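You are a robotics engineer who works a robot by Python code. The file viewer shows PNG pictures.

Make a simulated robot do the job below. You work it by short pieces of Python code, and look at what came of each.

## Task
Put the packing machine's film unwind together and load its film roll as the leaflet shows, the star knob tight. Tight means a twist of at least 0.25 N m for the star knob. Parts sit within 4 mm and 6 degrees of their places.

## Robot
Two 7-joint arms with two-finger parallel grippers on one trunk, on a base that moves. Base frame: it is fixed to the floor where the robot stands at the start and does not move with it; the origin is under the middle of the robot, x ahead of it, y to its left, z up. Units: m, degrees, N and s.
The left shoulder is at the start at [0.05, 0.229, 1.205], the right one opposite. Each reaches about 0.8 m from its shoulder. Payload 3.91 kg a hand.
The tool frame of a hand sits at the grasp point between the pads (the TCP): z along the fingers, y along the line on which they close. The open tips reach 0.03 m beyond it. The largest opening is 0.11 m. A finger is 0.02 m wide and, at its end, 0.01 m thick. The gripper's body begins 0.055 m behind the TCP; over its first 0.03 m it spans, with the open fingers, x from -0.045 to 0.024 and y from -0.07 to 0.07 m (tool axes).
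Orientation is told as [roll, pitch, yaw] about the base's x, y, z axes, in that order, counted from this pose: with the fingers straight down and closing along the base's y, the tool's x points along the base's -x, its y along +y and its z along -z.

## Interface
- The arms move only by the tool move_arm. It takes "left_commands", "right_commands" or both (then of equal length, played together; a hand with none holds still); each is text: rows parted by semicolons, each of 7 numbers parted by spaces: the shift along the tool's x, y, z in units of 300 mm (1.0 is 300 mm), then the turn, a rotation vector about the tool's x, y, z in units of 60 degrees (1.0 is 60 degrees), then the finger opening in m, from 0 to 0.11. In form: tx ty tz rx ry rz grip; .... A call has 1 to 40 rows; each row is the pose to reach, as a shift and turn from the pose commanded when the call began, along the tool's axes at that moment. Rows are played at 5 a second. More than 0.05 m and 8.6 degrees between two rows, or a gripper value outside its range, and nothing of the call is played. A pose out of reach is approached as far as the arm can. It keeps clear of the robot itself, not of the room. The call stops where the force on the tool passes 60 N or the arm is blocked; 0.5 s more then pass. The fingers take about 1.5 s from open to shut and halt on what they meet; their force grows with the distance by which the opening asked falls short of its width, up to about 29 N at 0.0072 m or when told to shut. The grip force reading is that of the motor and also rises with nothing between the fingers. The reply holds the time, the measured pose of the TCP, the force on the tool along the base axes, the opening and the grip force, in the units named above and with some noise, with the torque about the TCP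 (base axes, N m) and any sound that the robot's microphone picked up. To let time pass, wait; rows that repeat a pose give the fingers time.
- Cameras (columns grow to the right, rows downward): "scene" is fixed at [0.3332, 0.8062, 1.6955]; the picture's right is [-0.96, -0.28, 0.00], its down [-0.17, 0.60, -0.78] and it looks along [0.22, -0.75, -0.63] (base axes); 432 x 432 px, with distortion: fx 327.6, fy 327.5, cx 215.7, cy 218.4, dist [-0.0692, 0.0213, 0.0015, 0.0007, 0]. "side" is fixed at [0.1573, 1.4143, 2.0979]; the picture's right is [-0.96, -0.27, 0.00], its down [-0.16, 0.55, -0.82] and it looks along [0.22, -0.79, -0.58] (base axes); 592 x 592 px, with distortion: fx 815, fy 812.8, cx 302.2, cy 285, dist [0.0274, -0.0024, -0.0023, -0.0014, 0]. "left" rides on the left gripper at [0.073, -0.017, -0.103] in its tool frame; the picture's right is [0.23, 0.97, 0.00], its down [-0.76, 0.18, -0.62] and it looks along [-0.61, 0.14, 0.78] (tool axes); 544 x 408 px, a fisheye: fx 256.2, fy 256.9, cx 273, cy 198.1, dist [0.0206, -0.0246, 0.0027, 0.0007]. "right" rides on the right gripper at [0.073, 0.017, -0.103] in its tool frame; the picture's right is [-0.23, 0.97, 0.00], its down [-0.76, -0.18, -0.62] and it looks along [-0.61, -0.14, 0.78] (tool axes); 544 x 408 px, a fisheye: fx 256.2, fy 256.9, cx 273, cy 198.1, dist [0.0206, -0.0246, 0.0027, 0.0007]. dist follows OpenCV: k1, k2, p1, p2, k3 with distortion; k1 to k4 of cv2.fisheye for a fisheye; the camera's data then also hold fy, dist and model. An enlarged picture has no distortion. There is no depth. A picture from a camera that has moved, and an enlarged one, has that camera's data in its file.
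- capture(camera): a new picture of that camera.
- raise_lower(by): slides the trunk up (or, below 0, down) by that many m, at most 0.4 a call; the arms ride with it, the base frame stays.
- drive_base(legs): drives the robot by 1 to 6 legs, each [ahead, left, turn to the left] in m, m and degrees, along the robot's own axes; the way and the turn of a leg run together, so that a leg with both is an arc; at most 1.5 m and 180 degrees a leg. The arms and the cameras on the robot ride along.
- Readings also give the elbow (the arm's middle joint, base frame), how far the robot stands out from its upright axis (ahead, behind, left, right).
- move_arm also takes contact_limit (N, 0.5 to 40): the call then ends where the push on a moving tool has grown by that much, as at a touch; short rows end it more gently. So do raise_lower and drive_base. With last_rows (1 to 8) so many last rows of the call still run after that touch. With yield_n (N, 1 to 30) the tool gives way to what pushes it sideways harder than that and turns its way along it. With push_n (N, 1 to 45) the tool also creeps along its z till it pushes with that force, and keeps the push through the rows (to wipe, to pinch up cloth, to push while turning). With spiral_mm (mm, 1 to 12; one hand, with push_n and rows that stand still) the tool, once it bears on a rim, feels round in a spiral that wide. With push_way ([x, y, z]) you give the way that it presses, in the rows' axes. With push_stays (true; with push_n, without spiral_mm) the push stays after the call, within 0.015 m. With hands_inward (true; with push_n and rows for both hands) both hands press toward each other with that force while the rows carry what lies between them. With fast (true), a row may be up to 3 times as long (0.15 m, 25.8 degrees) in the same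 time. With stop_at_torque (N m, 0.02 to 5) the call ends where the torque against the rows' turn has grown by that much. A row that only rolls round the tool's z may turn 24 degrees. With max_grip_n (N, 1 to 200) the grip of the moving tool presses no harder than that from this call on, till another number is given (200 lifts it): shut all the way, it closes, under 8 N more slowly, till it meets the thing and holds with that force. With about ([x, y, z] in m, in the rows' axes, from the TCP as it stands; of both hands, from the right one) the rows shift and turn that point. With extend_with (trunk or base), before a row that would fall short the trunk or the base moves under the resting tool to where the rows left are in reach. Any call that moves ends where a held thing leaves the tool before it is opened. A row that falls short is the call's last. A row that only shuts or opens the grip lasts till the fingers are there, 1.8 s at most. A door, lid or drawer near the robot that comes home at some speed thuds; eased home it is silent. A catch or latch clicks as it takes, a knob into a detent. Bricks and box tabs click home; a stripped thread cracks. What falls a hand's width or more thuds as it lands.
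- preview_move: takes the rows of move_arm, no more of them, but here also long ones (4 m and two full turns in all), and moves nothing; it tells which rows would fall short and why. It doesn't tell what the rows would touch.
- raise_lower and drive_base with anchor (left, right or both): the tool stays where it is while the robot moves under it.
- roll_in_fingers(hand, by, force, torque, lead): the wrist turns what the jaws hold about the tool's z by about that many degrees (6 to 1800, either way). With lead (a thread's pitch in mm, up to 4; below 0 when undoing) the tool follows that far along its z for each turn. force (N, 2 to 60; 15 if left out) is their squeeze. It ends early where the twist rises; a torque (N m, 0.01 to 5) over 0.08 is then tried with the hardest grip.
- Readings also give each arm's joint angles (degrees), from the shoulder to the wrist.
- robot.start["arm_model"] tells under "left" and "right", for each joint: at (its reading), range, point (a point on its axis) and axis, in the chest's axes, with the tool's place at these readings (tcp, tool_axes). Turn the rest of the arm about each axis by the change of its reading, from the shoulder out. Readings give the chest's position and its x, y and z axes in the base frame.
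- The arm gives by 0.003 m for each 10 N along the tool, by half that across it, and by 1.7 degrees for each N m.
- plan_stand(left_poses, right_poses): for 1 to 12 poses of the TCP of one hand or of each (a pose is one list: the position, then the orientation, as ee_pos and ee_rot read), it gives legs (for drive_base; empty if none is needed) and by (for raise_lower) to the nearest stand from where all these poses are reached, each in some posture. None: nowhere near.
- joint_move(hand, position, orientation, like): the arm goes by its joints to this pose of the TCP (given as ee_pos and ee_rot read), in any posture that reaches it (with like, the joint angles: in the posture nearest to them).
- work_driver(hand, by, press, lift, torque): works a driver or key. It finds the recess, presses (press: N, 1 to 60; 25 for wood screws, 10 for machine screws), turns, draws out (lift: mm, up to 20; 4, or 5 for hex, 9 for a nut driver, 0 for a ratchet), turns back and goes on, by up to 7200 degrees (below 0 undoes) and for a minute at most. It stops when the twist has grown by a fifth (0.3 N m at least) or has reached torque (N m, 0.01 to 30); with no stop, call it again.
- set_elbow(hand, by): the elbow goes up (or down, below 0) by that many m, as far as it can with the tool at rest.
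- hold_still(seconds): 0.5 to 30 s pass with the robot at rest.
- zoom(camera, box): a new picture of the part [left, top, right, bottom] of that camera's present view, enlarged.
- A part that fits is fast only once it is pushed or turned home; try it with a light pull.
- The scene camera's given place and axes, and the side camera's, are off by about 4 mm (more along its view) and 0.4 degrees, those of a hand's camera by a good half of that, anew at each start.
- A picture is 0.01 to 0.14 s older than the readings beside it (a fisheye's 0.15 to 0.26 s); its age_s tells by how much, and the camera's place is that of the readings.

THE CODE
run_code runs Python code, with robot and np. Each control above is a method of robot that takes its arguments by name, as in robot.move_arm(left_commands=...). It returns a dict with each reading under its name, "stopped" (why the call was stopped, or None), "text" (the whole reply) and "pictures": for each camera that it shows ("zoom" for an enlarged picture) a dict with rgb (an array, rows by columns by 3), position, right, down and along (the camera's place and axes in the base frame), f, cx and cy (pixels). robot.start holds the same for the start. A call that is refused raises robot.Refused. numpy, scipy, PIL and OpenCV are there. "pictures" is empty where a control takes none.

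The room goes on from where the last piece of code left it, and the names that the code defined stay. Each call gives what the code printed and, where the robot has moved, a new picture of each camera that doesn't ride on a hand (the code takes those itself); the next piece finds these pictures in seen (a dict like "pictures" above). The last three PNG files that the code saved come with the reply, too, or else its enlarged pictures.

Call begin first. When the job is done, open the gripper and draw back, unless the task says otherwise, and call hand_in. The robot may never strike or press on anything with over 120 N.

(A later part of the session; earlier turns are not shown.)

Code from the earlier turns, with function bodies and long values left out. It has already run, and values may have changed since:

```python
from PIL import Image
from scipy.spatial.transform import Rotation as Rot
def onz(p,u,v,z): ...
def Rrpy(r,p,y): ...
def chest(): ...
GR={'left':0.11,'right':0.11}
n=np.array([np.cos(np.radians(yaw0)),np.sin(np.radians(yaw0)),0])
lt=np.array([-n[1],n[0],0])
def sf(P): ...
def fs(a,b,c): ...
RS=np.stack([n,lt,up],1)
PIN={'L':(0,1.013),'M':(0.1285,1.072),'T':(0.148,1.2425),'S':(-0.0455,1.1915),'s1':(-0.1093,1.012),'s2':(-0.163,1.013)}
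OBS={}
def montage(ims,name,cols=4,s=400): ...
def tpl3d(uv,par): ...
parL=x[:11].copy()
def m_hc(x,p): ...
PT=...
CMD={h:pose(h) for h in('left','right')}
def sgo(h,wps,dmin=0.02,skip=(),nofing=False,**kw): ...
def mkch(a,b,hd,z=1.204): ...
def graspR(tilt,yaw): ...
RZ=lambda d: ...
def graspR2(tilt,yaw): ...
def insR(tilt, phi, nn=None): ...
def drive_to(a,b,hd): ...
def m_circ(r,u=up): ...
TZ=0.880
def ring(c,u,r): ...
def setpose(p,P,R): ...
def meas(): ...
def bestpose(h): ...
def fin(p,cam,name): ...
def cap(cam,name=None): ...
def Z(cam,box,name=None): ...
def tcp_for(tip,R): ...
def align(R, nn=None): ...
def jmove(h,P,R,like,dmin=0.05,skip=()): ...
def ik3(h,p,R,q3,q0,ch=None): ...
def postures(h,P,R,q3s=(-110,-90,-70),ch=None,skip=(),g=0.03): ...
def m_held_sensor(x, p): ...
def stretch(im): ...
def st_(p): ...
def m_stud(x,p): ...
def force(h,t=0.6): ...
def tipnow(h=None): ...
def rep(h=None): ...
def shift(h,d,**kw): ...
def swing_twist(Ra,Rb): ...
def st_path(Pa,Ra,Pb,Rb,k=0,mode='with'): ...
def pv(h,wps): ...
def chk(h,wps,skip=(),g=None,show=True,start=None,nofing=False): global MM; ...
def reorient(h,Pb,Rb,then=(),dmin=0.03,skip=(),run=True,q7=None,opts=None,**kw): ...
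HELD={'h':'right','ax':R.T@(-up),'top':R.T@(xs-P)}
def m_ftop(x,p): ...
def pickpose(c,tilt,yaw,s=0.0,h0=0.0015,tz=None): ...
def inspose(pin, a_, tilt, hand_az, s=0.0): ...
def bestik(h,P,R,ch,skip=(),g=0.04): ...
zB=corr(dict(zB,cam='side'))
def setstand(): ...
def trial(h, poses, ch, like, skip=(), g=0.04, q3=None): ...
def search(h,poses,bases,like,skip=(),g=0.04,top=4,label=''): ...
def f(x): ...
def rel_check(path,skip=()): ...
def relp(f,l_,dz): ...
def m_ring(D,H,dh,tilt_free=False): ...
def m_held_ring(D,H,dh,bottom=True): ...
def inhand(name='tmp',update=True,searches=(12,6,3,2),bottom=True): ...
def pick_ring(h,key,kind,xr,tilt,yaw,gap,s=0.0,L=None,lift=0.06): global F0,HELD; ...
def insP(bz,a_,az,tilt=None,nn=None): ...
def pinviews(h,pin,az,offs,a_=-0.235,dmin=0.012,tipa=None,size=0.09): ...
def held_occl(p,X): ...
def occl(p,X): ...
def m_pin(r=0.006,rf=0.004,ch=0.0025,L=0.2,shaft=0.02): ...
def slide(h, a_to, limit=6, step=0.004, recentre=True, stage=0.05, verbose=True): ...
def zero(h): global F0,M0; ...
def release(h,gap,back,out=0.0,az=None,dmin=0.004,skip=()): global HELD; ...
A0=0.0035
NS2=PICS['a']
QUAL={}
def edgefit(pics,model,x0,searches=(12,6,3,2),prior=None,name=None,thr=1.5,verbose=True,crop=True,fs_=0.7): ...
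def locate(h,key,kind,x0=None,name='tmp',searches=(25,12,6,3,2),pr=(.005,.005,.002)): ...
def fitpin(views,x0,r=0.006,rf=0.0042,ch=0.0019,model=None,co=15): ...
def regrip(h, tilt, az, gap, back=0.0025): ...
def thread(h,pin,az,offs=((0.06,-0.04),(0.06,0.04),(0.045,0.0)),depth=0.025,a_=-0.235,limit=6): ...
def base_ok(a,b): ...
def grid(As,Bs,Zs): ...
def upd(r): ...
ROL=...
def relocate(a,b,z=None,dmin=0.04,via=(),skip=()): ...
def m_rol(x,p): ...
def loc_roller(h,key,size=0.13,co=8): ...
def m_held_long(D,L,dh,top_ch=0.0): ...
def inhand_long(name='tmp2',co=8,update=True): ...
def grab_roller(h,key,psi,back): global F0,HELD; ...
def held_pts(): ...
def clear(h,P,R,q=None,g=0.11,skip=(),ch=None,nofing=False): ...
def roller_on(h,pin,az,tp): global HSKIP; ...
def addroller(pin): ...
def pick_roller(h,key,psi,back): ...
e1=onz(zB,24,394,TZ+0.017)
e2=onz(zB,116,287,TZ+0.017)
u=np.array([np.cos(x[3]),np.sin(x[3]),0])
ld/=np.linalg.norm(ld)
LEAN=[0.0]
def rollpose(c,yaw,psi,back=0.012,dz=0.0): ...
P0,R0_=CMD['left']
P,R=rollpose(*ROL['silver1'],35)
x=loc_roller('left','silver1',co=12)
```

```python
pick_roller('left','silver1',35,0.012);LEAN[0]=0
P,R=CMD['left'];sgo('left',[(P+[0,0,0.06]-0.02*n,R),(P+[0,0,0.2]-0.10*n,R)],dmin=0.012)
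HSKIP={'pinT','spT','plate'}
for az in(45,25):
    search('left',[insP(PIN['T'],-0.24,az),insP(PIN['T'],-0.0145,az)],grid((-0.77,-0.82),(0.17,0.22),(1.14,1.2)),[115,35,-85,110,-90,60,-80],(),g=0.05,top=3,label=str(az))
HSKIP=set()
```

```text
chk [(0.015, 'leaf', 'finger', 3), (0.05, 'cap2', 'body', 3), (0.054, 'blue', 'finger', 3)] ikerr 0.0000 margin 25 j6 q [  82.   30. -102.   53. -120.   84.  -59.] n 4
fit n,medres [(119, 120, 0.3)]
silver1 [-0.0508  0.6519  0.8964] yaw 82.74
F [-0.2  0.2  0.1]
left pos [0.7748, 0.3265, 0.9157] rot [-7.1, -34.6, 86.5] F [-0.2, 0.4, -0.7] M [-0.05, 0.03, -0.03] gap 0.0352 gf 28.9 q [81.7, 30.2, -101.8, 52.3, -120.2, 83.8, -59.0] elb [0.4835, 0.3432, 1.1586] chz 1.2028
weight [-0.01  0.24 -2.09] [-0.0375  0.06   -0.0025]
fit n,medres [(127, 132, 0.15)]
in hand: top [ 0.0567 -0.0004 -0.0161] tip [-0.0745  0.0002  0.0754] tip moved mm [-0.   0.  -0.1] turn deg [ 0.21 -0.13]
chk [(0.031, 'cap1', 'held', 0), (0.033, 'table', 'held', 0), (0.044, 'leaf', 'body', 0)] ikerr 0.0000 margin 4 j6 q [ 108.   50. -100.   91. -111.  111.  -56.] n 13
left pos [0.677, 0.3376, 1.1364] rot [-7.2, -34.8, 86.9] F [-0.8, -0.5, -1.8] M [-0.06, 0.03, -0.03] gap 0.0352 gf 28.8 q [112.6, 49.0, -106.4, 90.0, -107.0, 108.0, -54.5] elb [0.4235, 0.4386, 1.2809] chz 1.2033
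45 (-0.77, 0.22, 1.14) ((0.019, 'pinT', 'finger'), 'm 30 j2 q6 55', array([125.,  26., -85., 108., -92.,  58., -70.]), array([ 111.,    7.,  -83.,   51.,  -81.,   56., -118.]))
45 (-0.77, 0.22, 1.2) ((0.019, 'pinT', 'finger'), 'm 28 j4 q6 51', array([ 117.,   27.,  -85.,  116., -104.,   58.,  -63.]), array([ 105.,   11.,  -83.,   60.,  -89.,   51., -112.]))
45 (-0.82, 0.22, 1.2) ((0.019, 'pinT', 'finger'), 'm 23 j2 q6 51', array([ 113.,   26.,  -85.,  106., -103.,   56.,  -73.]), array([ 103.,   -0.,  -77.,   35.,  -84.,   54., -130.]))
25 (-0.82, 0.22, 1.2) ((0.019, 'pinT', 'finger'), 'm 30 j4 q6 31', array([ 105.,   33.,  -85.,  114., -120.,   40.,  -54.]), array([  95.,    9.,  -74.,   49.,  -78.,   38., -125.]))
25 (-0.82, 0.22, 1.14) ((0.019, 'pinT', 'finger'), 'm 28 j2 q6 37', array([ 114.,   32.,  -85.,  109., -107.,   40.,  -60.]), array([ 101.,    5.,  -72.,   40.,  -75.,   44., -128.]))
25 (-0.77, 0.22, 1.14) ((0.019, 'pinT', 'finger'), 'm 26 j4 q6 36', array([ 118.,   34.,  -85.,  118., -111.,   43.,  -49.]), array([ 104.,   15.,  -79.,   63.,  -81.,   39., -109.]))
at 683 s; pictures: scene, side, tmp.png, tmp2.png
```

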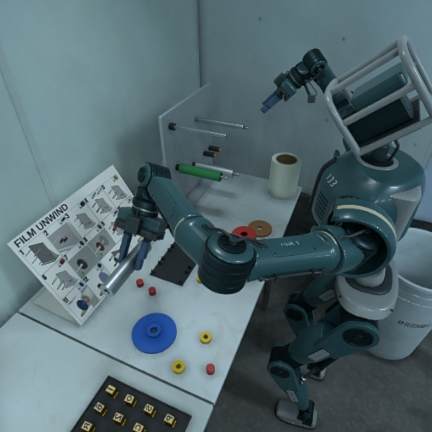

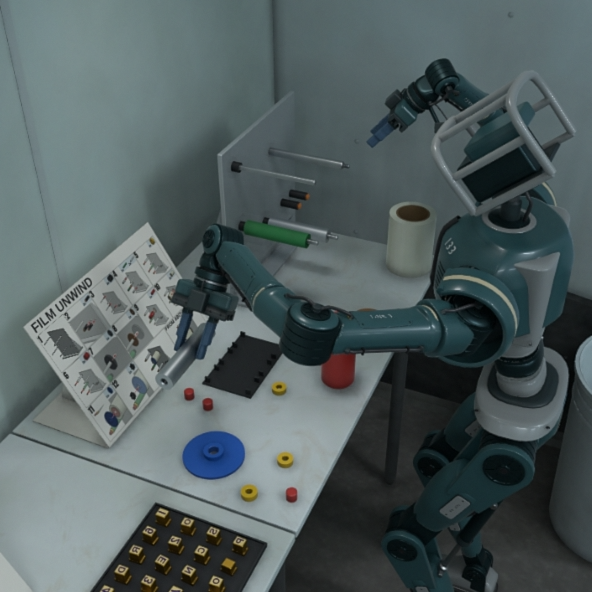

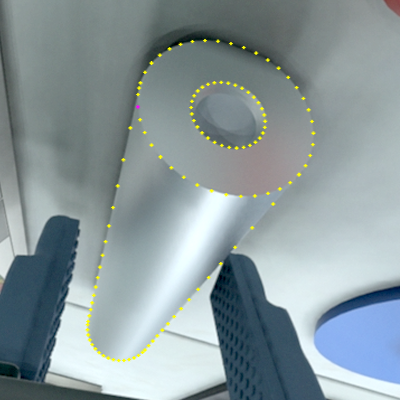

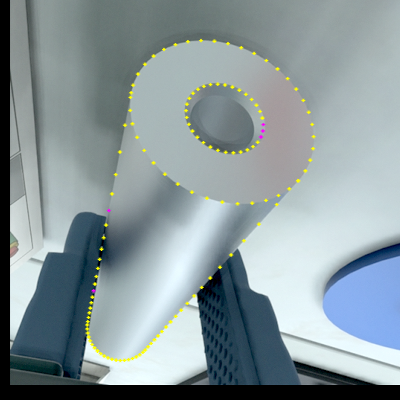

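```python
relocate(-0.78,0.22,1.19,dmin=0.03)
sgo('left',[insP((0.45,1.2),-0.2,60),insP((0.25,1.24),-0.24,45)],dmin=0.03)
PV=pinviews('left','T',45,[(0.02,-0.085),(-0.01,-0.075),(-0.022,0.0)],a_=-0.228,tipa=-0.19,size=0.06)
montage([stretch(z['rgb']) for z in PV],'m',3,400)
tp=fitpin(PV,fs(A0-0.2,*PIN['T']));assert np.hypot(*(tp[1:]-PIN['T']))<0.004
inhand_long()
roller_on('left','T',45,tp)
```

```text
drive check (0.092, 'pinS', 'finger', 'right')
base [-0.7851  0.2211  1.1914] -7.13
chk [(0.089, 'pinT', 'held', 22), (0.14, 'mand', 'held', 5), (0.187, 'rolM', 'held', 22)] ikerr 0.0000 margin 10 j6 q [118.  45. -86. 120. -93.  55. -80.] n 23
left pos [0.4389, 0.0024, 1.2539] rot [-50.6, -23.7, 18.6] F [0.3, 0.8, -2.1] M [0.05, 0.04, 0.0] gap 0.0352 gf 28.6 q [119.9, 45.4, -88.0, 119.7, -91.5, 53.6, -80.3] elb [0.2995, 0.4181, 1.3046] chz 1.1912
chk [(0.071, 'pinT', 'held', 2), (0.133, 'rolM', 'held', 2), (0.137, 'pinM', 'held', 2)] ikerr 0.0000 margin 23 j4 q [ 115.   41.  -92.  121. -104.   50.  -72.] n 3
chk [(0.06, 'pinT', 'held', 1), (0.109, 'rolM', 'held', 1), (0.11, 'pinM', 'held', 1)] ikerr 0.0000 margin 23 j4 q [ 113.   36.  -92.  120. -109.   50.  -66.] n 2
chk [(0.03, 'pinT', 'held', 2), (0.111, 'rolM', 'held', 0), (0.113, 'pinM', 'held', 0)] ikerr 0.0000 margin 26 j4 q [ 117.   23.  -89.  110. -104.   54.  -65.] n 4
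  view [-0.1954  0.1466  1.2401] frac 1.00 res 0.31
  view [-0.1963  0.1483  1.2422] frac 1.00 res 0.37
  view [-0.1954  0.1486  1.241 ] frac 1.00 res 0.22
tip [-0.1972  0.1483  1.2412] spread mm [[-1.0, -1.1], [0.3, 1.0], [0.3, 0.0]]
fit n,medres [(125, 132, 0.32)]
in hand: top [ 0.0567 -0.0003 -0.0161] tip [-0.0745 -0.0001  0.0754] tip moved mm [ 0.  -0.3  0. ] turn deg [-0.12  0.02]
chk [(0.01, 'pinT', 'held', 2), (0.139, 'rolM', 'held', 0), (0.144, 'pinM', 'held', 0)] ikerr 0.0000 margin 35 j4 q [117.  25. -88. 105. -99.  54. -73.] n 3
chk [(0.047, 'pinT', 'body', 7), (0.073, 'guss2', 'held', 9), (0.121, 'plate', 'body', 9)] ikerr 0.0000 margin 30 j2 q [ 106.    7.  -84.   53.  -84.   52. -117.] n 10
a -0.1772 (meas -0.1756) b,z 0.1483 1.2412 F [0.3 0.7 0.9] M [ 0.   -0.03  0.07]
a -0.1422 (meas -0.1411) b,z 0.1483 1.2412 F [-0.1 -0.6 -0.1] M [ 0.01  0.03 -0.08]
a -0.1072 (meas -0.1070) b,z 0.1483 1.2412 F [-0.2  1.3 -1.2] M [0.08 0.03 0.04]
a -0.0722 (meas -0.0709) b,z 0.1485 1.2410 F [-0.   0.1  0.4] M [0.06 0.02 0.03]
a -0.0372 (meas -0.0369) b,z 0.1485 1.2410 F [ 0.3 -0.4  0.1] M [-0.01  0.01 -0.04]
STOPPED: stopped in row 9 (left hand): the force on the tool changed by as much as was asked; the commanded pose now lies on the row's line, as far along as the tool got
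a -0.0146 (meas -0.0146) b,z 0.1485 1.2410 F [-2.3 -0.3 -0.1] M [ 0.04  0.07 -0.05]
at 717 s; pictures: scene, side, m.png, tmp.png, tmp2.png
```

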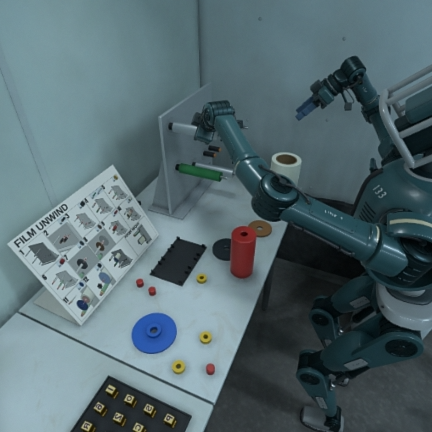

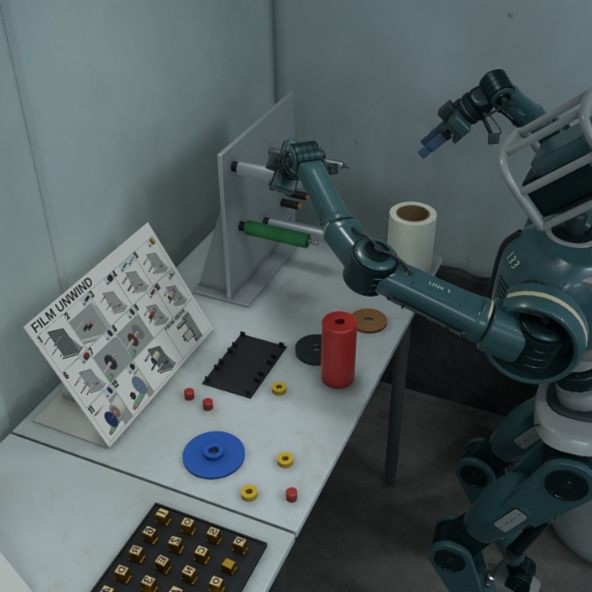

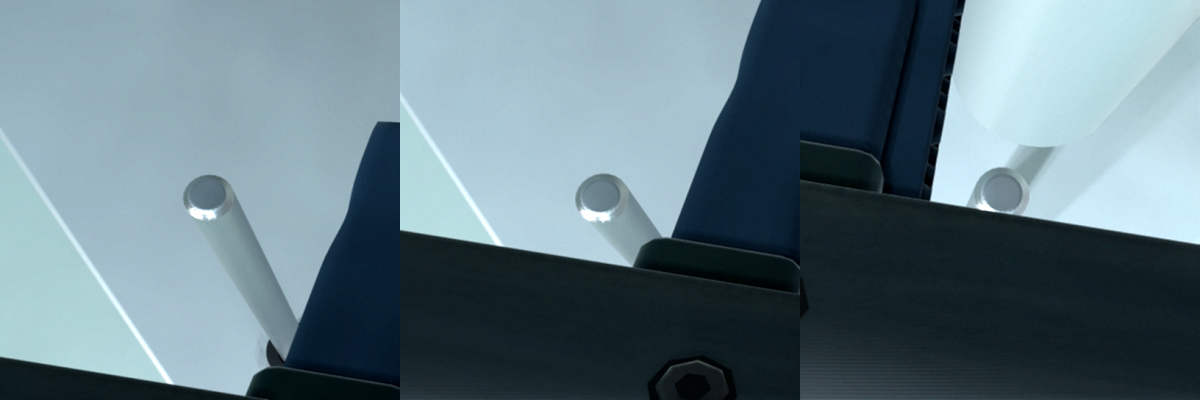

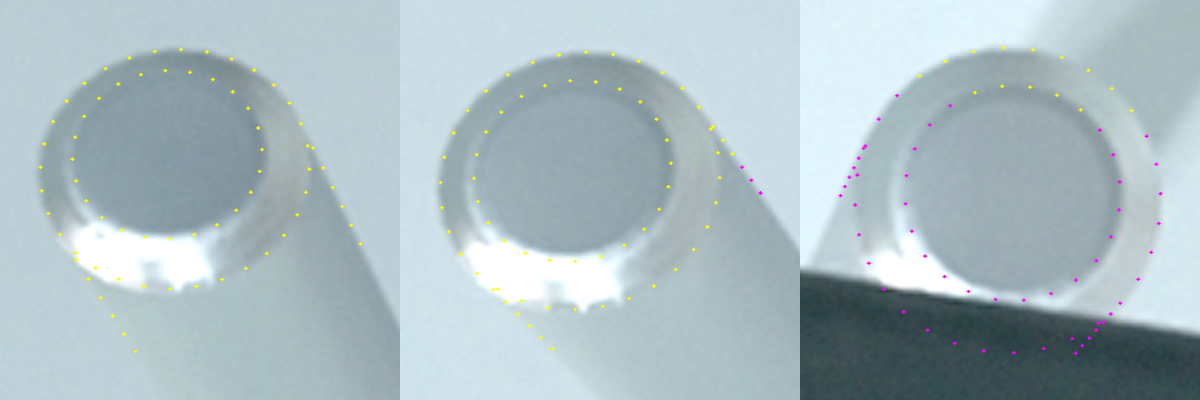

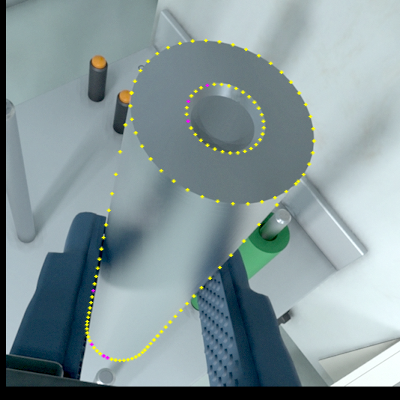

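```python
import inspect,time
addroller('T'); release('left',0.056,0.16)
print(sf(CMD['left'][0]))
b=cap('left','l')
```

```text
chk [(0.009, 'rolT', 'finger', 0), (0.021, 'pinT', 'finger', 0), (0.097, 'spT', 'finger', 0)] ikerr 0.0000 margin 32 j2 q [115.  23. -88.  99. -98.  53. -79.] n 9
left pos [0.4941, -0.1047, 1.2543] rot [-50.8, -23.8, 19.0] F [1.2, 0.2, 0.5] M [0.01, -0.01, -0.02] gap 0.0558 gf 0.2 q [115.2, 23.9, -88.4, 98.6, -97.4, 52.3, -79.4] elb [0.351, 0.314, 1.311] chz 1.1896
[-0.2786  0.1626  1.2545]
at 721 s; pictures: scene, side, l.png
```

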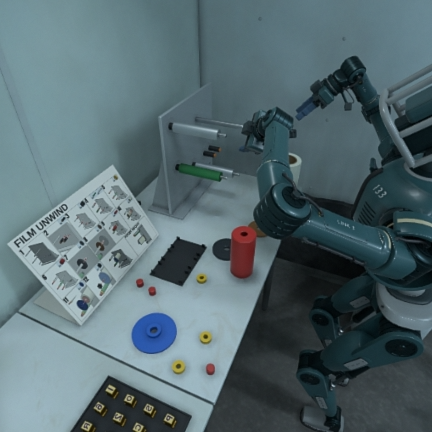

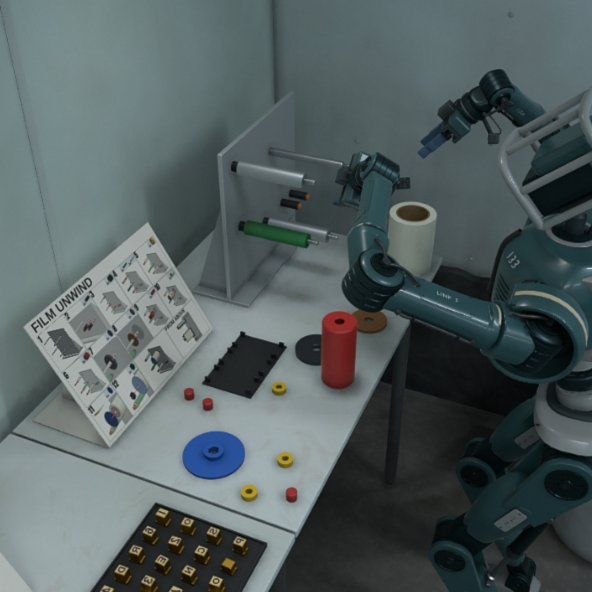

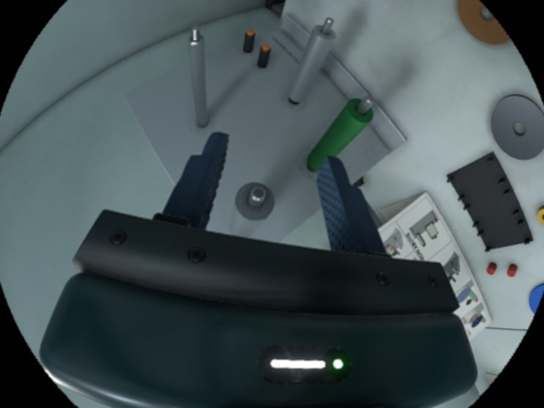

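```python
z1=robot.zoom(camera='side',box=[20,215,220,455])['pictures']['zoom']
Image.fromarray(z1['rgb']).save('leaf1.png');print(z1['rgb'].shape)
import os;print([f for f in os.listdir('.') if f.endswith('png')], os.getcwd())
```

```text
(592, 592, 3)
['leaf2.png', 's3.png', 'film2.png', 'r1.png', 'r.png', 'f3.png', 'g3.png', 'm2.png', 'leaf.png', 'fit.png', 'r2z.png', 'a.png', 'leaf1.png', 'r1z.png', 's.png', 'f2.png', 'tmp.png', 'w.png', 's2.png', 'zl1.png', 's1.png', 'm1.png', 'l.png', 'film1.png', 'zr1.png', 'r2.png', 'g2.png', 'f1.png', 'g1.png', 'ov.png', 'r2a.png', 'm.png', 'tmp2.png', 'b.png', 'leafrect.png'] /workdir/runs/start0
at 721 s; pictures: leaf1.png
```

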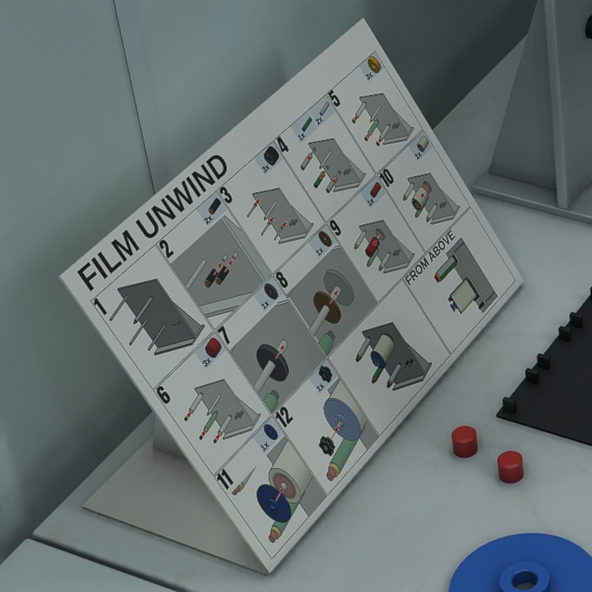

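View /workdir/runs/start0/leafrect.png

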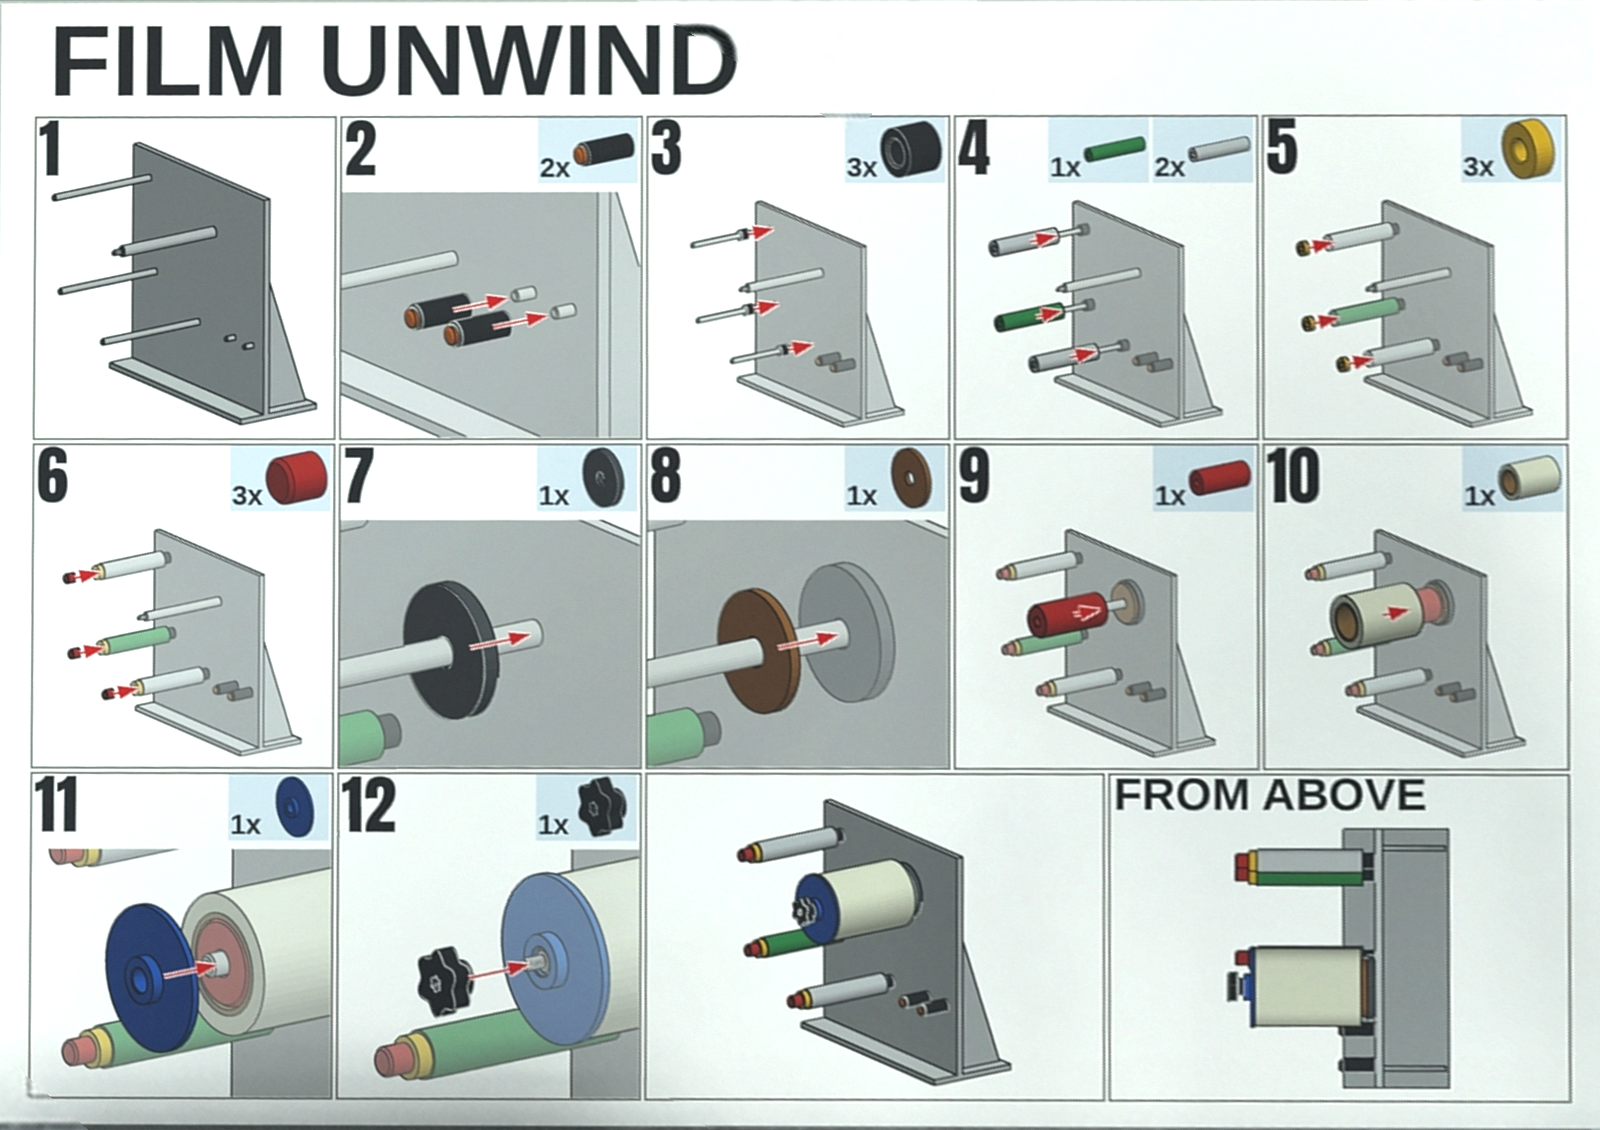

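```python
for k in ['y0','y1','y2','cap1','cap2','cap3','mand','dark','brown','blue']: print(k,sf(np.array([*PT[k][:2],TZ])))
t0=time.time()
like_p=[85,50,-95,110,-110,50,50]
for k in ['y1','y2','y0']:
    for yaw in ([-7,-35,-60]):
        P,R=pickpose(PT[k],30,yaw,0.003)
        search('left',[(P+[0,0,0.17],R),(P,R)],grid([-0.92,-0.85,-0.78],[0.22,0.32],[1.1,1.19]),like_p,skip=(k,'table'),g=0.05,top=2,label='%s %d'%(k,yaw))
print(time.time()-t0)
```

```text
y0 [-0.2391  0.4412  0.88  ]
y1 [-0.3369  0.6233  0.88  ]
y2 [-0.3081  0.7253  0.88  ]
cap1 [-0.0727  0.536   0.88  ]
cap2 [-0.122   0.5477  0.88  ]
cap3 [-0.3848  0.6997  0.88  ]
mand [-0.3425  0.3541  0.88  ]
dark [-0.2631  0.2846  0.88  ]
brown [-0.338   0.1359  0.88  ]
blue [-0.2     0.6634  0.88  ]
y1 -7 (-0.92, 0.32, 1.19) ((0.038, 'cap3', 'finger'), 'm 26 j3 q6 52', array([ 101.,   57.,  -95.,   96., -103.,   71.,   42.]), array([  84.,   54., -102.,   93., -119.,   52.,   51.]))
y1 -7 (-0.92, 0.32, 1.1) ((0.038, 'cap3', 'finger'), 'm 25 j3 q6 60', array([112.,  53., -95.,  90., -95.,  79.,  38.]), array([  96.,   56., -103.,   97., -109.,   60.,   47.]))
y1 -35 (-0.92, 0.32, 1.1) ((0.039, 'cap3', 'body'), 'm 26 j3 q6 53', array([112.,  56., -95.,  84., -80.,  74.,   1.]), array([  96.,   59., -102.,   90.,  -89.,   53.,    4.]))
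y1 -35 (-0.92, 0.32, 1.19) ((0.039, 'cap3', 'body'), 'm 26 j3 q6 43', array([101.,  59., -95.,  90., -86.,  65.,   3.]), array([  84.,   57., -102.,   87.,  -94.,   43.,    4.]))
y1 -60 (-0.92, 0.32, 1.19) ((0.04, 'cap3', 'body'), 'm 29 j3 q6 50', array([100.,  57., -95.,  78., -69.,  69., -34.]), array([ 82.,  55., -99.,  75., -70.,  50., -42.]))
y1 -60 (-0.92, 0.32, 1.1) ((0.04, 'cap3', 'body'), 'm 28 j3 q6 59', array([110.,  53., -95.,  72., -66.,  79., -33.]), array([  94.,   57., -100.,   79.,  -69.,   59.,  -37.]))
y2 -7 (-0.92, 0.32, 1.1) ((0.037, 'blue', 'finger'), 'm 27 j3 q6 56', array([111.,  56., -95.,  74., -92.,  77.,  18.]), array([  95.,   60., -101.,   81.,  -99.,   56.,   25.]))
y2 -7 (-0.92, 0.32, 1.19) ((0.037, 'blue', 'finger'), 'm 27 j3 q6 45', array([100.,  60., -95.,  80., -96.,  67.,  22.]), array([  83.,   58., -101.,   77., -103.,   45.,   27.]))
y2 -35 (-0.92, 0.32, 1.19) ((0.032, 'cap3', 'finger'), 'm 30 j3 q6 46', array([100.,  60., -95.,  70., -77.,  67., -19.]), array([ 81.,  57., -98.,  66., -75.,  46., -25.]))
y2 -35 (-0.92, 0.32, 1.1) ((0.032, 'cap3', 'finger'), 'm 29 j3 q6 56', array([110.,  55., -95.,  63., -75.,  77., -20.]), array([ 93.,  60., -99.,  71., -76.,  56., -21.]))
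y2 -60 (-0.92, 0.32, 1.19) ((0.028, 'cap3', 'finger'), 'm 32 j3 q6 61', array([ 99.,  53., -95.,  52., -63.,  77., -55.]), array([ 79.,  51., -95.,  48., -58.,  61., -66.]))
y2 -60 (-0.85, 0.22, 1.19) ((0.028, 'cap3', 'finger'), 'm 31 j3 q6 65', array([100.,  66., -95.,  54., -62.,  83., -65.]), array([ 79.,  63., -97.,  50., -52.,  65., -78.]))
y0 -7 (-0.92, 0.32, 1.19) ((-0.009, 'mand', 'body'), 'm 27 j3 q6 55', array([  99.,   19.,  -95.,   63., -103.,   71.,   47.]), array([  84.,   17., -101.,   60., -113.,   55.,   54.]))
y0 -7 (-0.92, 0.32, 1.1) ((-0.009, 'mand', 'body'), 'm 26 j3 q6 62', array([108.,  16., -95.,  56., -95.,  77.,  41.]), array([  94.,   19., -102.,   64., -105.,   62.,   52.]))
y0 -35 (-0.92, 0.32, 1.19) ((0.018, 'mand', 'body'), 'm 28 j3 q6 46', array([ 99.,  24., -95.,  62., -88.,  63.,  11.]), array([  83.,   22., -100.,   58.,  -95.,   46.,   12.]))
y0 -35 (-0.92, 0.32, 1.1) ((0.018, 'mand', 'body'), 'm 27 j3 q6 53', array([108.,  20., -95.,  54., -81.,  71.,   7.]), array([  93.,   24., -101.,   63.,  -89.,   53.,   13.]))
y0 -60 (-0.92, 0.32, 1.19) ((0.01, 'rack', 'finger'), 'm 31 j3 q6 51', array([ 98.,  22., -95.,  49., -70.,  66., -28.]), array([ 81.,  19., -97.,  45., -72.,  51., -34.]))
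y0 -60 (-0.92, 0.32, 1.1) ((0.01, 'rack', 'finger'), 'm 29 j3 q6 58', array([106.,  17., -95.,  40., -65.,  75., -30.]), array([ 91.,  22., -99.,  51., -69.,  58., -29.]))
27.62328028678894
at 721 s; pictures: none, as the robot has not moved
```

```python
like_i=[105,20,-92,110,-120,70,-60]
for pin,azs in [('L',[45,70]),('M',[30,50]),('T',[25,45])]:
    for az in azs:
        ps=[inspose(pin,-0.26,30,az),inspose(pin,-0.176,30,az)]
        search('left',ps,grid([-0.95,-0.88,-0.81],[0.2,0.26,0.32],[1.12,1.19]),like_i,skip=('pin'+pin,'rol'+pin),g=0.045,top=3,label='%s %d'%(pin,az))
```

```text
L 70 (-0.81, 0.2, 1.12) ((0.026, 'film', 'body'), 'm 6 j2 q6 66', array([  89.,  -14.,  -92.,   78., -152.,   81.,  -70.]), array([  89.,  -17.,  -91.,   58., -150.,   66.,  -79.]))
M 30 (-0.95, 0.26, 1.12) ((0.072, 'mand', 'fore'), 'm 6 j5 q6 22', array([  91.,    3.,  -92.,   70., -158.,   42.,  -41.]), array([  91.,  -10.,  -94.,   34., -139.,   22.,  -61.]))
M 30 (-0.88, 0.26, 1.12) ((0.055, 'mand', 'fore'), 'm 2 j5 q6 38', array([  92.,    8.,  -92.,   89., -162.,   56.,  -35.]), array([  94.,    2.,  -96.,   66., -156.,   38.,  -39.]))
M 30 (-0.88, 0.32, 1.12) ((0.054, 'mand', 'fore'), 'm 2 j5 q6 37', array([  91.,   -4.,  -92.,   78., -162.,   55.,  -35.]), array([  92.,  -11.,  -93.,   52., -155.,   37.,  -43.]))
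M 50 (-0.88, 0.26, 1.12) ((0.076, 'mand', 'fore'), 'm 15 j5 q6 48', array([  96.,    3.,  -92.,   85., -149.,   63.,  -57.]), array([  94.,   -3.,  -92.,   61., -144.,   48.,  -68.]))
M 50 (-0.81, 0.32, 1.12) ((0.064, 'mand', 'fore'), 'm 14 j5 q6 59', array([  97.,   -6.,  -92.,   87., -150.,   74.,  -50.]), array([  96.,   -9.,  -92.,   68., -148.,   59.,  -59.]))
M 50 (-0.81, 0.2, 1.12) ((0.064, 'mand', 'fore'), 'm 13 j5 q6 59', array([  97.,   16.,  -92.,  109., -151.,   73.,  -50.]), array([  96.,   14.,  -93.,   91., -149.,   59.,  -58.]))
T 25 (-0.81, 0.2, 1.12) ((0.122, 'rolM', 'finger'), 'm 29 j5 q6 45', array([ 120.,   24.,  -92.,  107., -135.,   57.,  -32.]), array([ 116.,   20.,  -95.,   89., -133.,   45.,  -41.]))
T 25 (-0.81, 0.26, 1.12) ((0.122, 'rolM', 'finger'), 'm 28 j5 q6 47', array([ 120.,   13.,  -92.,   99., -136.,   59.,  -30.]), array([ 116.,    9.,  -94.,   81., -134.,   47.,  -39.]))
T 25 (-0.88, 0.26, 1.12) ((0.122, 'rolM', 'finger'), 'm 26 j2 q6 37', array([ 115.,   10.,  -92.,   84., -135.,   50.,  -39.]), array([ 112.,    3.,  -93.,   61., -127.,   37.,  -54.]))
T 45 (-0.81, 0.2, 1.12) ((0.126, 'rolM', 'finger'), 'm 34 j3 q6 54', array([ 124.,   20.,  -92.,  102., -122.,   63.,  -55.]), array([ 119.,   15.,  -94.,   84., -120.,   54.,  -67.]))
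T 45 (-0.81, 0.2, 1.19) ((0.126, 'rolM', 'finger'), 'm 29 j5 q6 55', array([ 114.,   21.,  -92.,  108., -135.,   66.,  -49.]), array([ 111.,   17.,  -94.,   91., -133.,   55.,  -59.]))
T 45 (-0.81, 0.26, 1.19) ((0.126, 'rolM', 'finger'), 'm 29 j5 q6 56', array([ 114.,    9.,  -92.,  100., -135.,   68.,  -47.]), array([ 110.,    6.,  -94.,   82., -133.,   56.,  -58.]))
at 721 s; pictures: none, as the robot has not moved
```

```python
for tilt in [30,42]:
  for az in [60,80,100]:
    ps=[inspose('L',-0.26,tilt,az),inspose('L',-0.176,tilt,az)]
    search('left',ps,grid([-0.84,-0.78,-0.73],[0.15,0.2],[1.03,1.1,1.16]),like_i,skip=('pinL','rolL'),g=0.045,top=3,label='L t%d az%d'%(tilt,az))
```

```text
L t30 az60 (-0.73, 0.15, 1.03) ((0.017, 'mand', 'upper'), 'm 20 j2 q6 75', array([ 109.,   -3.,  -92.,  105., -136.,   87.,  -49.]), array([ 107.,   -1.,  -94.,   91., -138.,   75.,  -58.]))
L t30 az60 (-0.78, 0.2, 1.03) ((0.023, 'mand', 'fore'), 'm 11 j2 q6 67', array([ 106.,  -11.,  -92.,   87., -139.,   80.,  -57.]), array([ 103.,  -12.,  -93.,   69., -138.,   67.,  -67.]))
L t30 az60 (-0.78, 0.2, 1.1) ((0.023, 'mand', 'fore'), 'm 11 j2 q6 68', array([  92.,  -11.,  -92.,   88., -153.,   82.,  -57.]), array([  91.,  -12.,  -92.,   71., -151.,   68.,  -65.]))
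L t30 az80 (-0.73, 0.15, 1.03) ((0.018, 'film', 'body'), 'm 14 j2 q6 82', array([ 112.,   -9.,  -92.,   98., -128.,   94.,  -67.]), array([ 109.,   -8.,  -95.,   84., -131.,   82.,  -77.]))
L t30 az80 (-0.73, 0.15, 1.1) ((0.018, 'film', 'body'), 'm 14 j2 q6 86', array([  95.,   -9.,  -92.,   99., -145.,   99.,  -69.]), array([  95.,   -8.,  -93.,   86., -146.,   86.,  -77.]))
L t30 az80 (-0.73, 0.2, 1.03) ((0.018, 'film', 'body'), 'm 5 j2 q6 80', array([ 112.,  -18.,  -92.,   86., -128.,   92.,  -69.]), array([ 109.,  -18.,  -95.,   71., -130.,   80.,  -79.]))
L t30 az100 (-0.73, 0.15, 1.03) ((0.007, 'film', 'body'), 'm 8 j2 q6 91', array([ 112.,  -15.,  -92.,   89., -126.,  102.,  -86.]), array([ 110.,  -15.,  -96.,   75., -129.,   91.,  -96.]))
L t30 az100 (-0.73, 0.15, 1.1) ((0.007, 'film', 'body'), 'm 7 j2 q6 94', array([  95.,  -16.,  -92.,   91., -143.,  108.,  -87.]), array([  95.,  -14.,  -93.,   77., -144.,   94.,  -95.]))
L t30 az100 (-0.73, 0.15, 1.16) ((0.007, 'film', 'body'), 'm 6 j5 q6 95', array([  80.,  -16.,  -92.,   90., -158.,  109.,  -91.]), array([  82.,  -14.,  -91.,   76., -158.,   95.,  -98.]))
L t42 az60 (-0.73, 0.15, 1.1) ((0.042, 'mand', 'upper'), 'm 24 j2 q6 68', array([  99.,    1.,  -92.,  106., -136.,   80.,  -54.]), array([  98.,    2.,  -93.,   91., -135.,   68.,  -65.]))
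L t42 az60 (-0.73, 0.15, 1.03) ((0.037, 'mand', 'upper'), 'm 25 j2 q6 65', array([ 114.,    2.,  -92.,  103., -122.,   75.,  -55.]), array([ 111.,    2.,  -94.,   88., -121.,   65.,  -67.]))
L t42 az60 (-0.73, 0.2, 1.1) ((0.041, 'mand', 'fore'), 'm 15 j2 q6 67', array([ 100.,   -8.,  -92.,   96., -136.,   79.,  -55.]), array([  98.,   -7.,  -93.,   81., -134.,   67.,  -66.]))
L t42 az80 (-0.73, 0.15, 1.03) ((0.028, 'film', 'body'), 'm 16 j2 q6 77', array([ 117.,   -7.,  -92.,   93., -112.,   85.,  -73.]), array([ 114.,   -7.,  -95.,   78., -113.,   77.,  -85.]))
L t42 az80 (-0.73, 0.15, 1.1) ((0.028, 'film', 'body'), 'm 16 j2 q6 79', array([ 103.,   -7.,  -92.,   97., -126.,   90.,  -70.]), array([ 101.,   -7.,  -94.,   81., -127.,   79.,  -82.]))
L t42 az80 (-0.73, 0.15, 1.16) ((0.028, 'film', 'body'), 'm 16 j2 q6 81', array([  90.,   -7.,  -92.,   97., -139.,   93.,  -72.]), array([  90.,   -6.,  -92.,   82., -139.,   81.,  -82.]))
L t42 az100 (-0.73, 0.15, 1.1) ((0.008, 'film', 'body'), 'm 7 j2 q6 91', array([ 103.,  -16.,  -92.,   85., -123.,  101.,  -87.]), array([ 102.,  -16.,  -94.,   69., -125.,   91.,  -99.]))
L t42 az100 (-0.73, 0.15, 1.16) ((0.008, 'film', 'body'), 'm 7 j2 q6 92', array([  90.,  -16.,  -92.,   86., -137.,  104.,  -88.]), array([  90.,  -16.,  -93.,   70., -138.,   92.,  -98.]))
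L t42 az100 (-0.73, 0.15, 1.03) ((0.008, 'film', 'body'), 'm 6 j2 q6 89', array([ 117.,  -16.,  -92.,   82., -110.,   97.,  -90.]), array([ 114.,  -17.,  -96.,   65., -113.,   89., -103.]))
at 721 s; pictures: none, as the robot has not moved
```

```python
sgo('left',(CMD['left'][0]-0.04*n+0.03*lt,CMD['left'][1]),quiet=True)
relocate(-0.92,0.32,1.19)
P,R=pickpose(PT['y1'],35,-7,0.002);GR['left']=0.05
reorient('left',P+[0,0,0.17],R,then=[(P+[0,0,0.05],R)],q7=60)
xr=locate('left','y1','y');print(xr,QUAL)
```

```text
chk [(0.072, 'pinT', 'finger', 0), (0.093, 'rolT', 'finger', 0), (0.165, 'pinM', 'finger', 0)] ikerr 0.0000 margin 34 j4 q [117.  31. -87. 110. -98.  54. -75.] n 3
drive check (0.095, 'pinT', 'finger', 'left')
base [-0.9222  0.3203  1.189 ] -7.13
0 with ok 0.042 0.0 [ 54.  56.  26.  31.  43.  48. 104.] [  89.   57. -102.   99. -121.   54.   54.]
left pos [0.4835, 0.36, 0.9598] rot [-0.3, 34.9, 172.9] F [-0.5, -0.3, -0.6] M [0.01, -0.01, -0.02] gap 0.0499 gf 0.2 q [87.2, 57.1, -100.1, 97.8, -121.2, 53.7, 53.0] elb [0.1631, 0.5796, 1.1811] chz 1.1926
fit n,medres [(120, 120, 0.49)]
[0.4943 0.3579 0.881 ] {'frac': np.float64(1.0), 'res': 0.4863150244774045}
at 730 s; pictures: scene, side, tmp.png
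```

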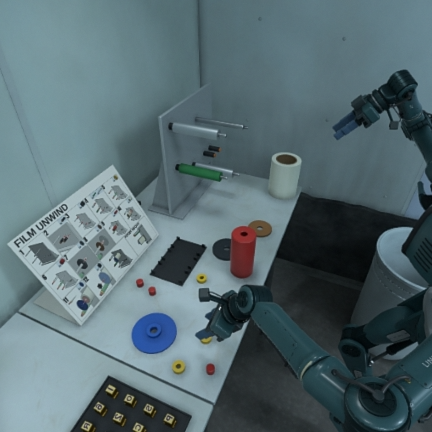

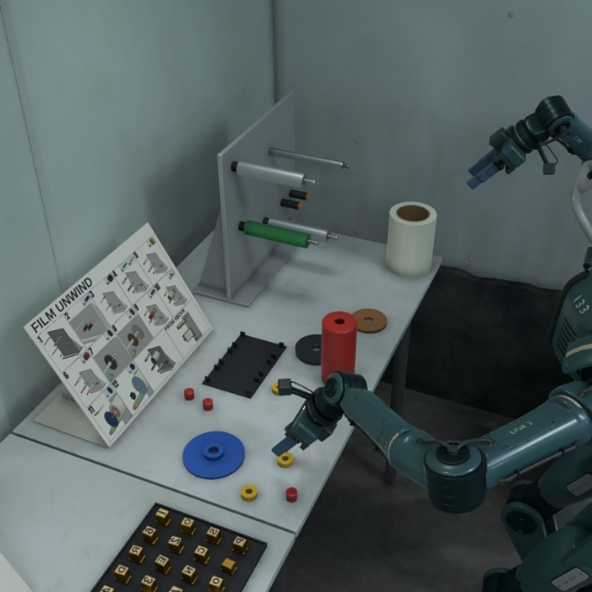

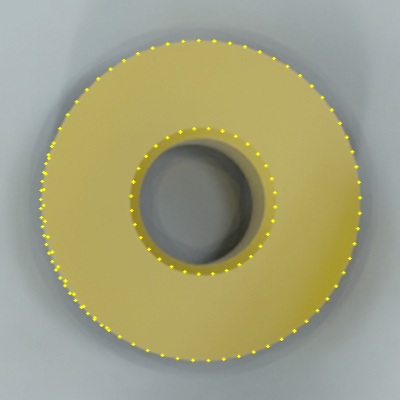

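```python
pick_ring('left','y1','y',xr,35,-7,0.05,s=0.002);print(HELD)
```

```text
chk [(0.04, 'cap3', 'finger', 2), (0.054, 'y2', 'finger', 2), (0.061, 'blue', 'finger', 2)] ikerr 0.0000 margin 26 j3 q [  83.   56. -102.   95. -126.   49.   56.] n 3
fit n,medres [(120, 120, 0.42)]
ring [0.4947 0.3594 0.8802]
STOPPED: stopped in row 5 (left hand): the force on the tool changed by as much as was asked; the commanded pose now lies on the row's line, as far along as the tool got
corner height at touch 0.0002 True
F [ 0.1 -0.1 -0.2]
left pos [0.4863, 0.359, 0.9128] rot [-0.2, 35.0, 172.7] F [-0.1, -0.7, 0.5] M [-0.01, -0.01, 0.02] gap 0.0311 gf 29.2 q [83.0, 54.9, -102.9, 94.3, -125.9, 48.2, 56.4] elb [0.174, 0.5714, 1.1635] chz 1.1905
fit n,medres [(108, 115, 0.29)]
in hand: top [-0.0034 -0.0001  0.0211] moved mm [-1.1 -0.1 -1.3] tilt 0.9
left pos [0.485, 0.3585, 0.9709] rot [-0.2, 34.9, 172.6] F [-0.5, -0.2, -0.2] M [0.0, -0.03, 0.01] gap 0.0311 gf 29.1 q [88.5, 57.0, -99.5, 97.9, -119.8, 55.1, 52.1] elb [0.1694, 0.5792, 1.1832] chz 1.1905
fit n,medres [(106, 116, 0.39)]
in hand: top [-0.0037 -0.0001  0.0217] moved mm [-0.3  0.1  0.6] tilt 1.6
{'h': 'left', 'kind': 'y', 'ax': array([-0.5736, -0.    ,  0.8192]), 'top': array([-0.0037, -0.0001,  0.0217]), 'L': 0.012, 'tip': array([-0.0106, -0.0001,  0.0315])}
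at 740 s; pictures: scene, side, tmp.png, tmp2.png
```

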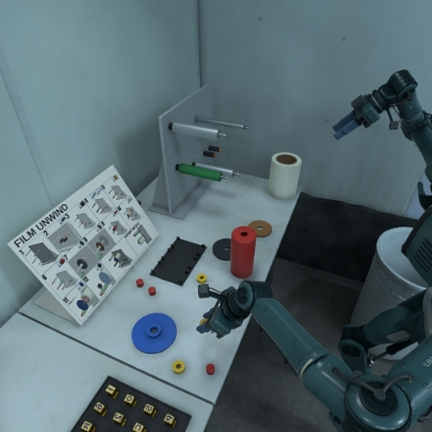

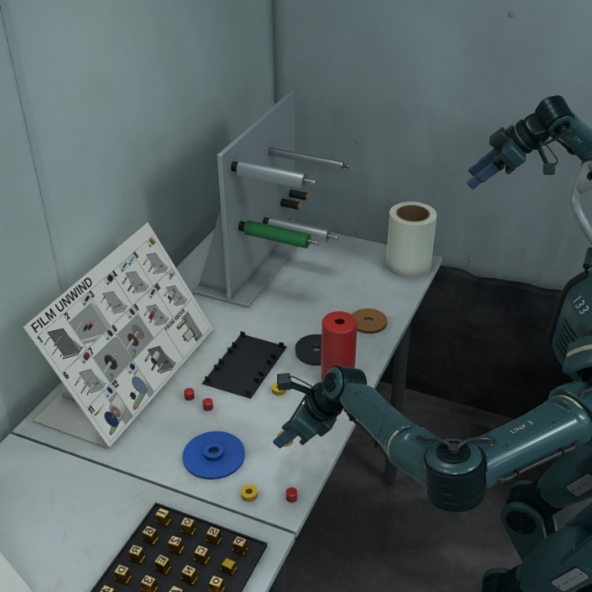

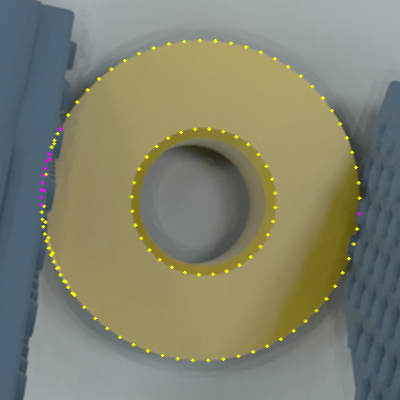

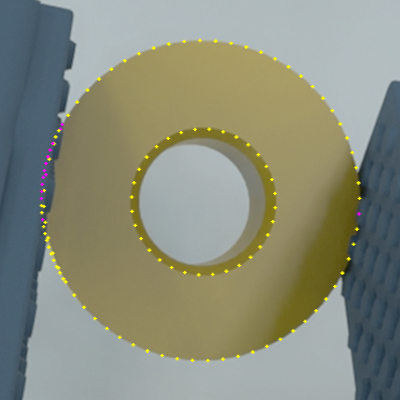

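```python
def toins(h,P,R,base,lift=0.12,q7=-70,dmin=0.03,zmin=None,via=(),ddmin=0.03):
    if lift: sgo(h,(CMD[h][0]+[0,0,lift],CMD[h][1]),dmin=0.005,quiet=True)
    c=sf(chest()[0]);Pr=P+(fs(c[0],c[1],0)-fs(base[0],base[1],0))
    if zmin is not None: Pr[2]=max(Pr[2],zmin)
    reorient(h,Pr,R,q7=q7,dmin=dmin)
    relocate(*base,dmin=ddmin,via=via)
P,R=insP(PIN['T'],-0.28,45)
toins('left',P,R,(-0.81,0.2,1.19))
print(sf(CMD['left'][0]),tipnow('left'))
```

```text
chk [(0.08, 'table', 'held', 0), (0.087, 'cap3', 'held', 0), (0.091, 'blue', 'held', 0)] ikerr 0.0000 margin 29 j3 q [ 101.   58.  -94.   99. -108.   68.   45.] n 6
0 with ok 0.113 0.0 [ 47.  45.  28.  29.  38.  47. 126.] [ 123.   22. -100.  111. -126.   58.  -46.]
left pos [0.3616, 0.0255, 1.2481] rot [-60.3, -35.4, 37.6] F [0.0, -0.9, -0.2] M [0.0, 0.04, -0.01] gap 0.0311 gf 28.5 q [124.0, 22.2, -100.0, 111.3, -125.8, 57.3, -46.1] elb [0.2062, 0.4221, 1.354] chz 1.1924
drive check (0.082, 'pinT', 'held', 'left')
base [-0.814   0.1986  1.1917] -7.04
[-0.3126  0.1559  1.2483] (array([-0.2807,  0.1492,  1.2418]), array([-0.2807,  0.1492,  1.2418]))
at 748 s; pictures: scene, side
```

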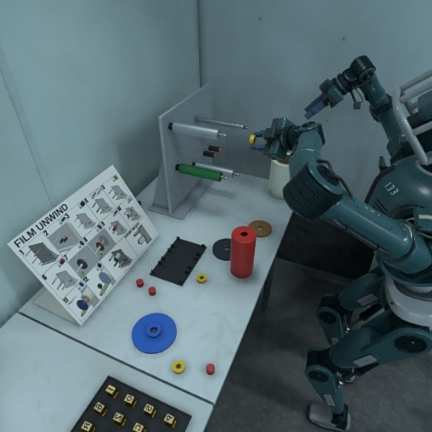

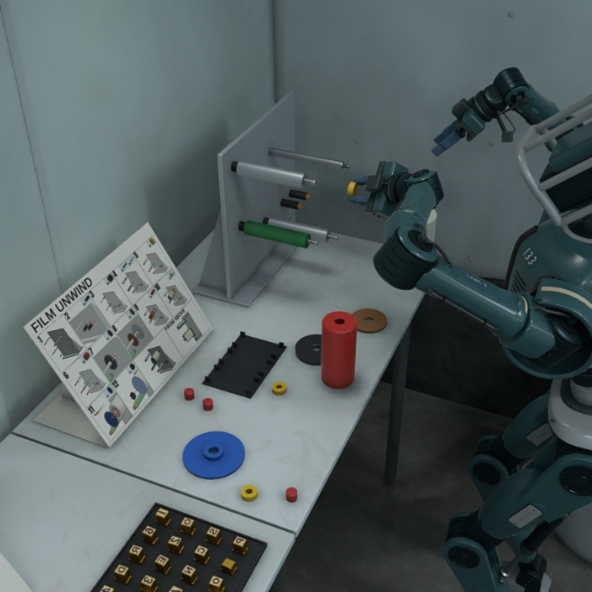

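```python
PV=pinviews('left','T',45,((0.05,-0.035),(0.05,0.035),(0.04,0.0)),a_=-0.225,tipa=-0.19,size=0.06)
tp=fitpin(PV,fs(A0-0.2,*PIN['T']));print(PIN['T'])
```

```text
chk [(0.047, 'pinT', 'held', 3), (0.058, 'rolT', 'held', 4), (0.171, 'rolM', 'held', 2)] ikerr 0.0000 margin 25 j3 q [ 123.   30. -103.  105. -121.   48.  -60.] n 5
chk [(0.039, 'pinT', 'held', 1), (0.053, 'rolT', 'held', 1), (0.181, 'rolM', 'held', 0)] ikerr 0.0000 margin 27 j3 q [ 126.   21.  -99.   95. -113.   51.  -63.] n 4
chk [(0.033, 'pinT', 'held', 1), (0.051, 'rolT', 'held', 1), (0.181, 'rolM', 'held', 1)] ikerr 0.0000 margin 27 j3 q [ 124.   25. -101.  101. -119.   50.  -59.] n 2
  view [-0.2006  0.1491  1.2395] frac 0.96 res 0.34
  view [-0.202   0.1507  1.2407] frac 1.00 res 0.32
  view [-0.2031  0.1502  1.2403] frac 1.00 res 0.44
tip [-0.2005  0.1499  1.2397] spread mm [[-0.8, -0.2], [0.8, 0.4], [-0.0, -0.1]]
(np.float64(0.148325907774005), np.float64(1.2412125082140708))
at 753 s; pictures: scene, side, tmp.png
```

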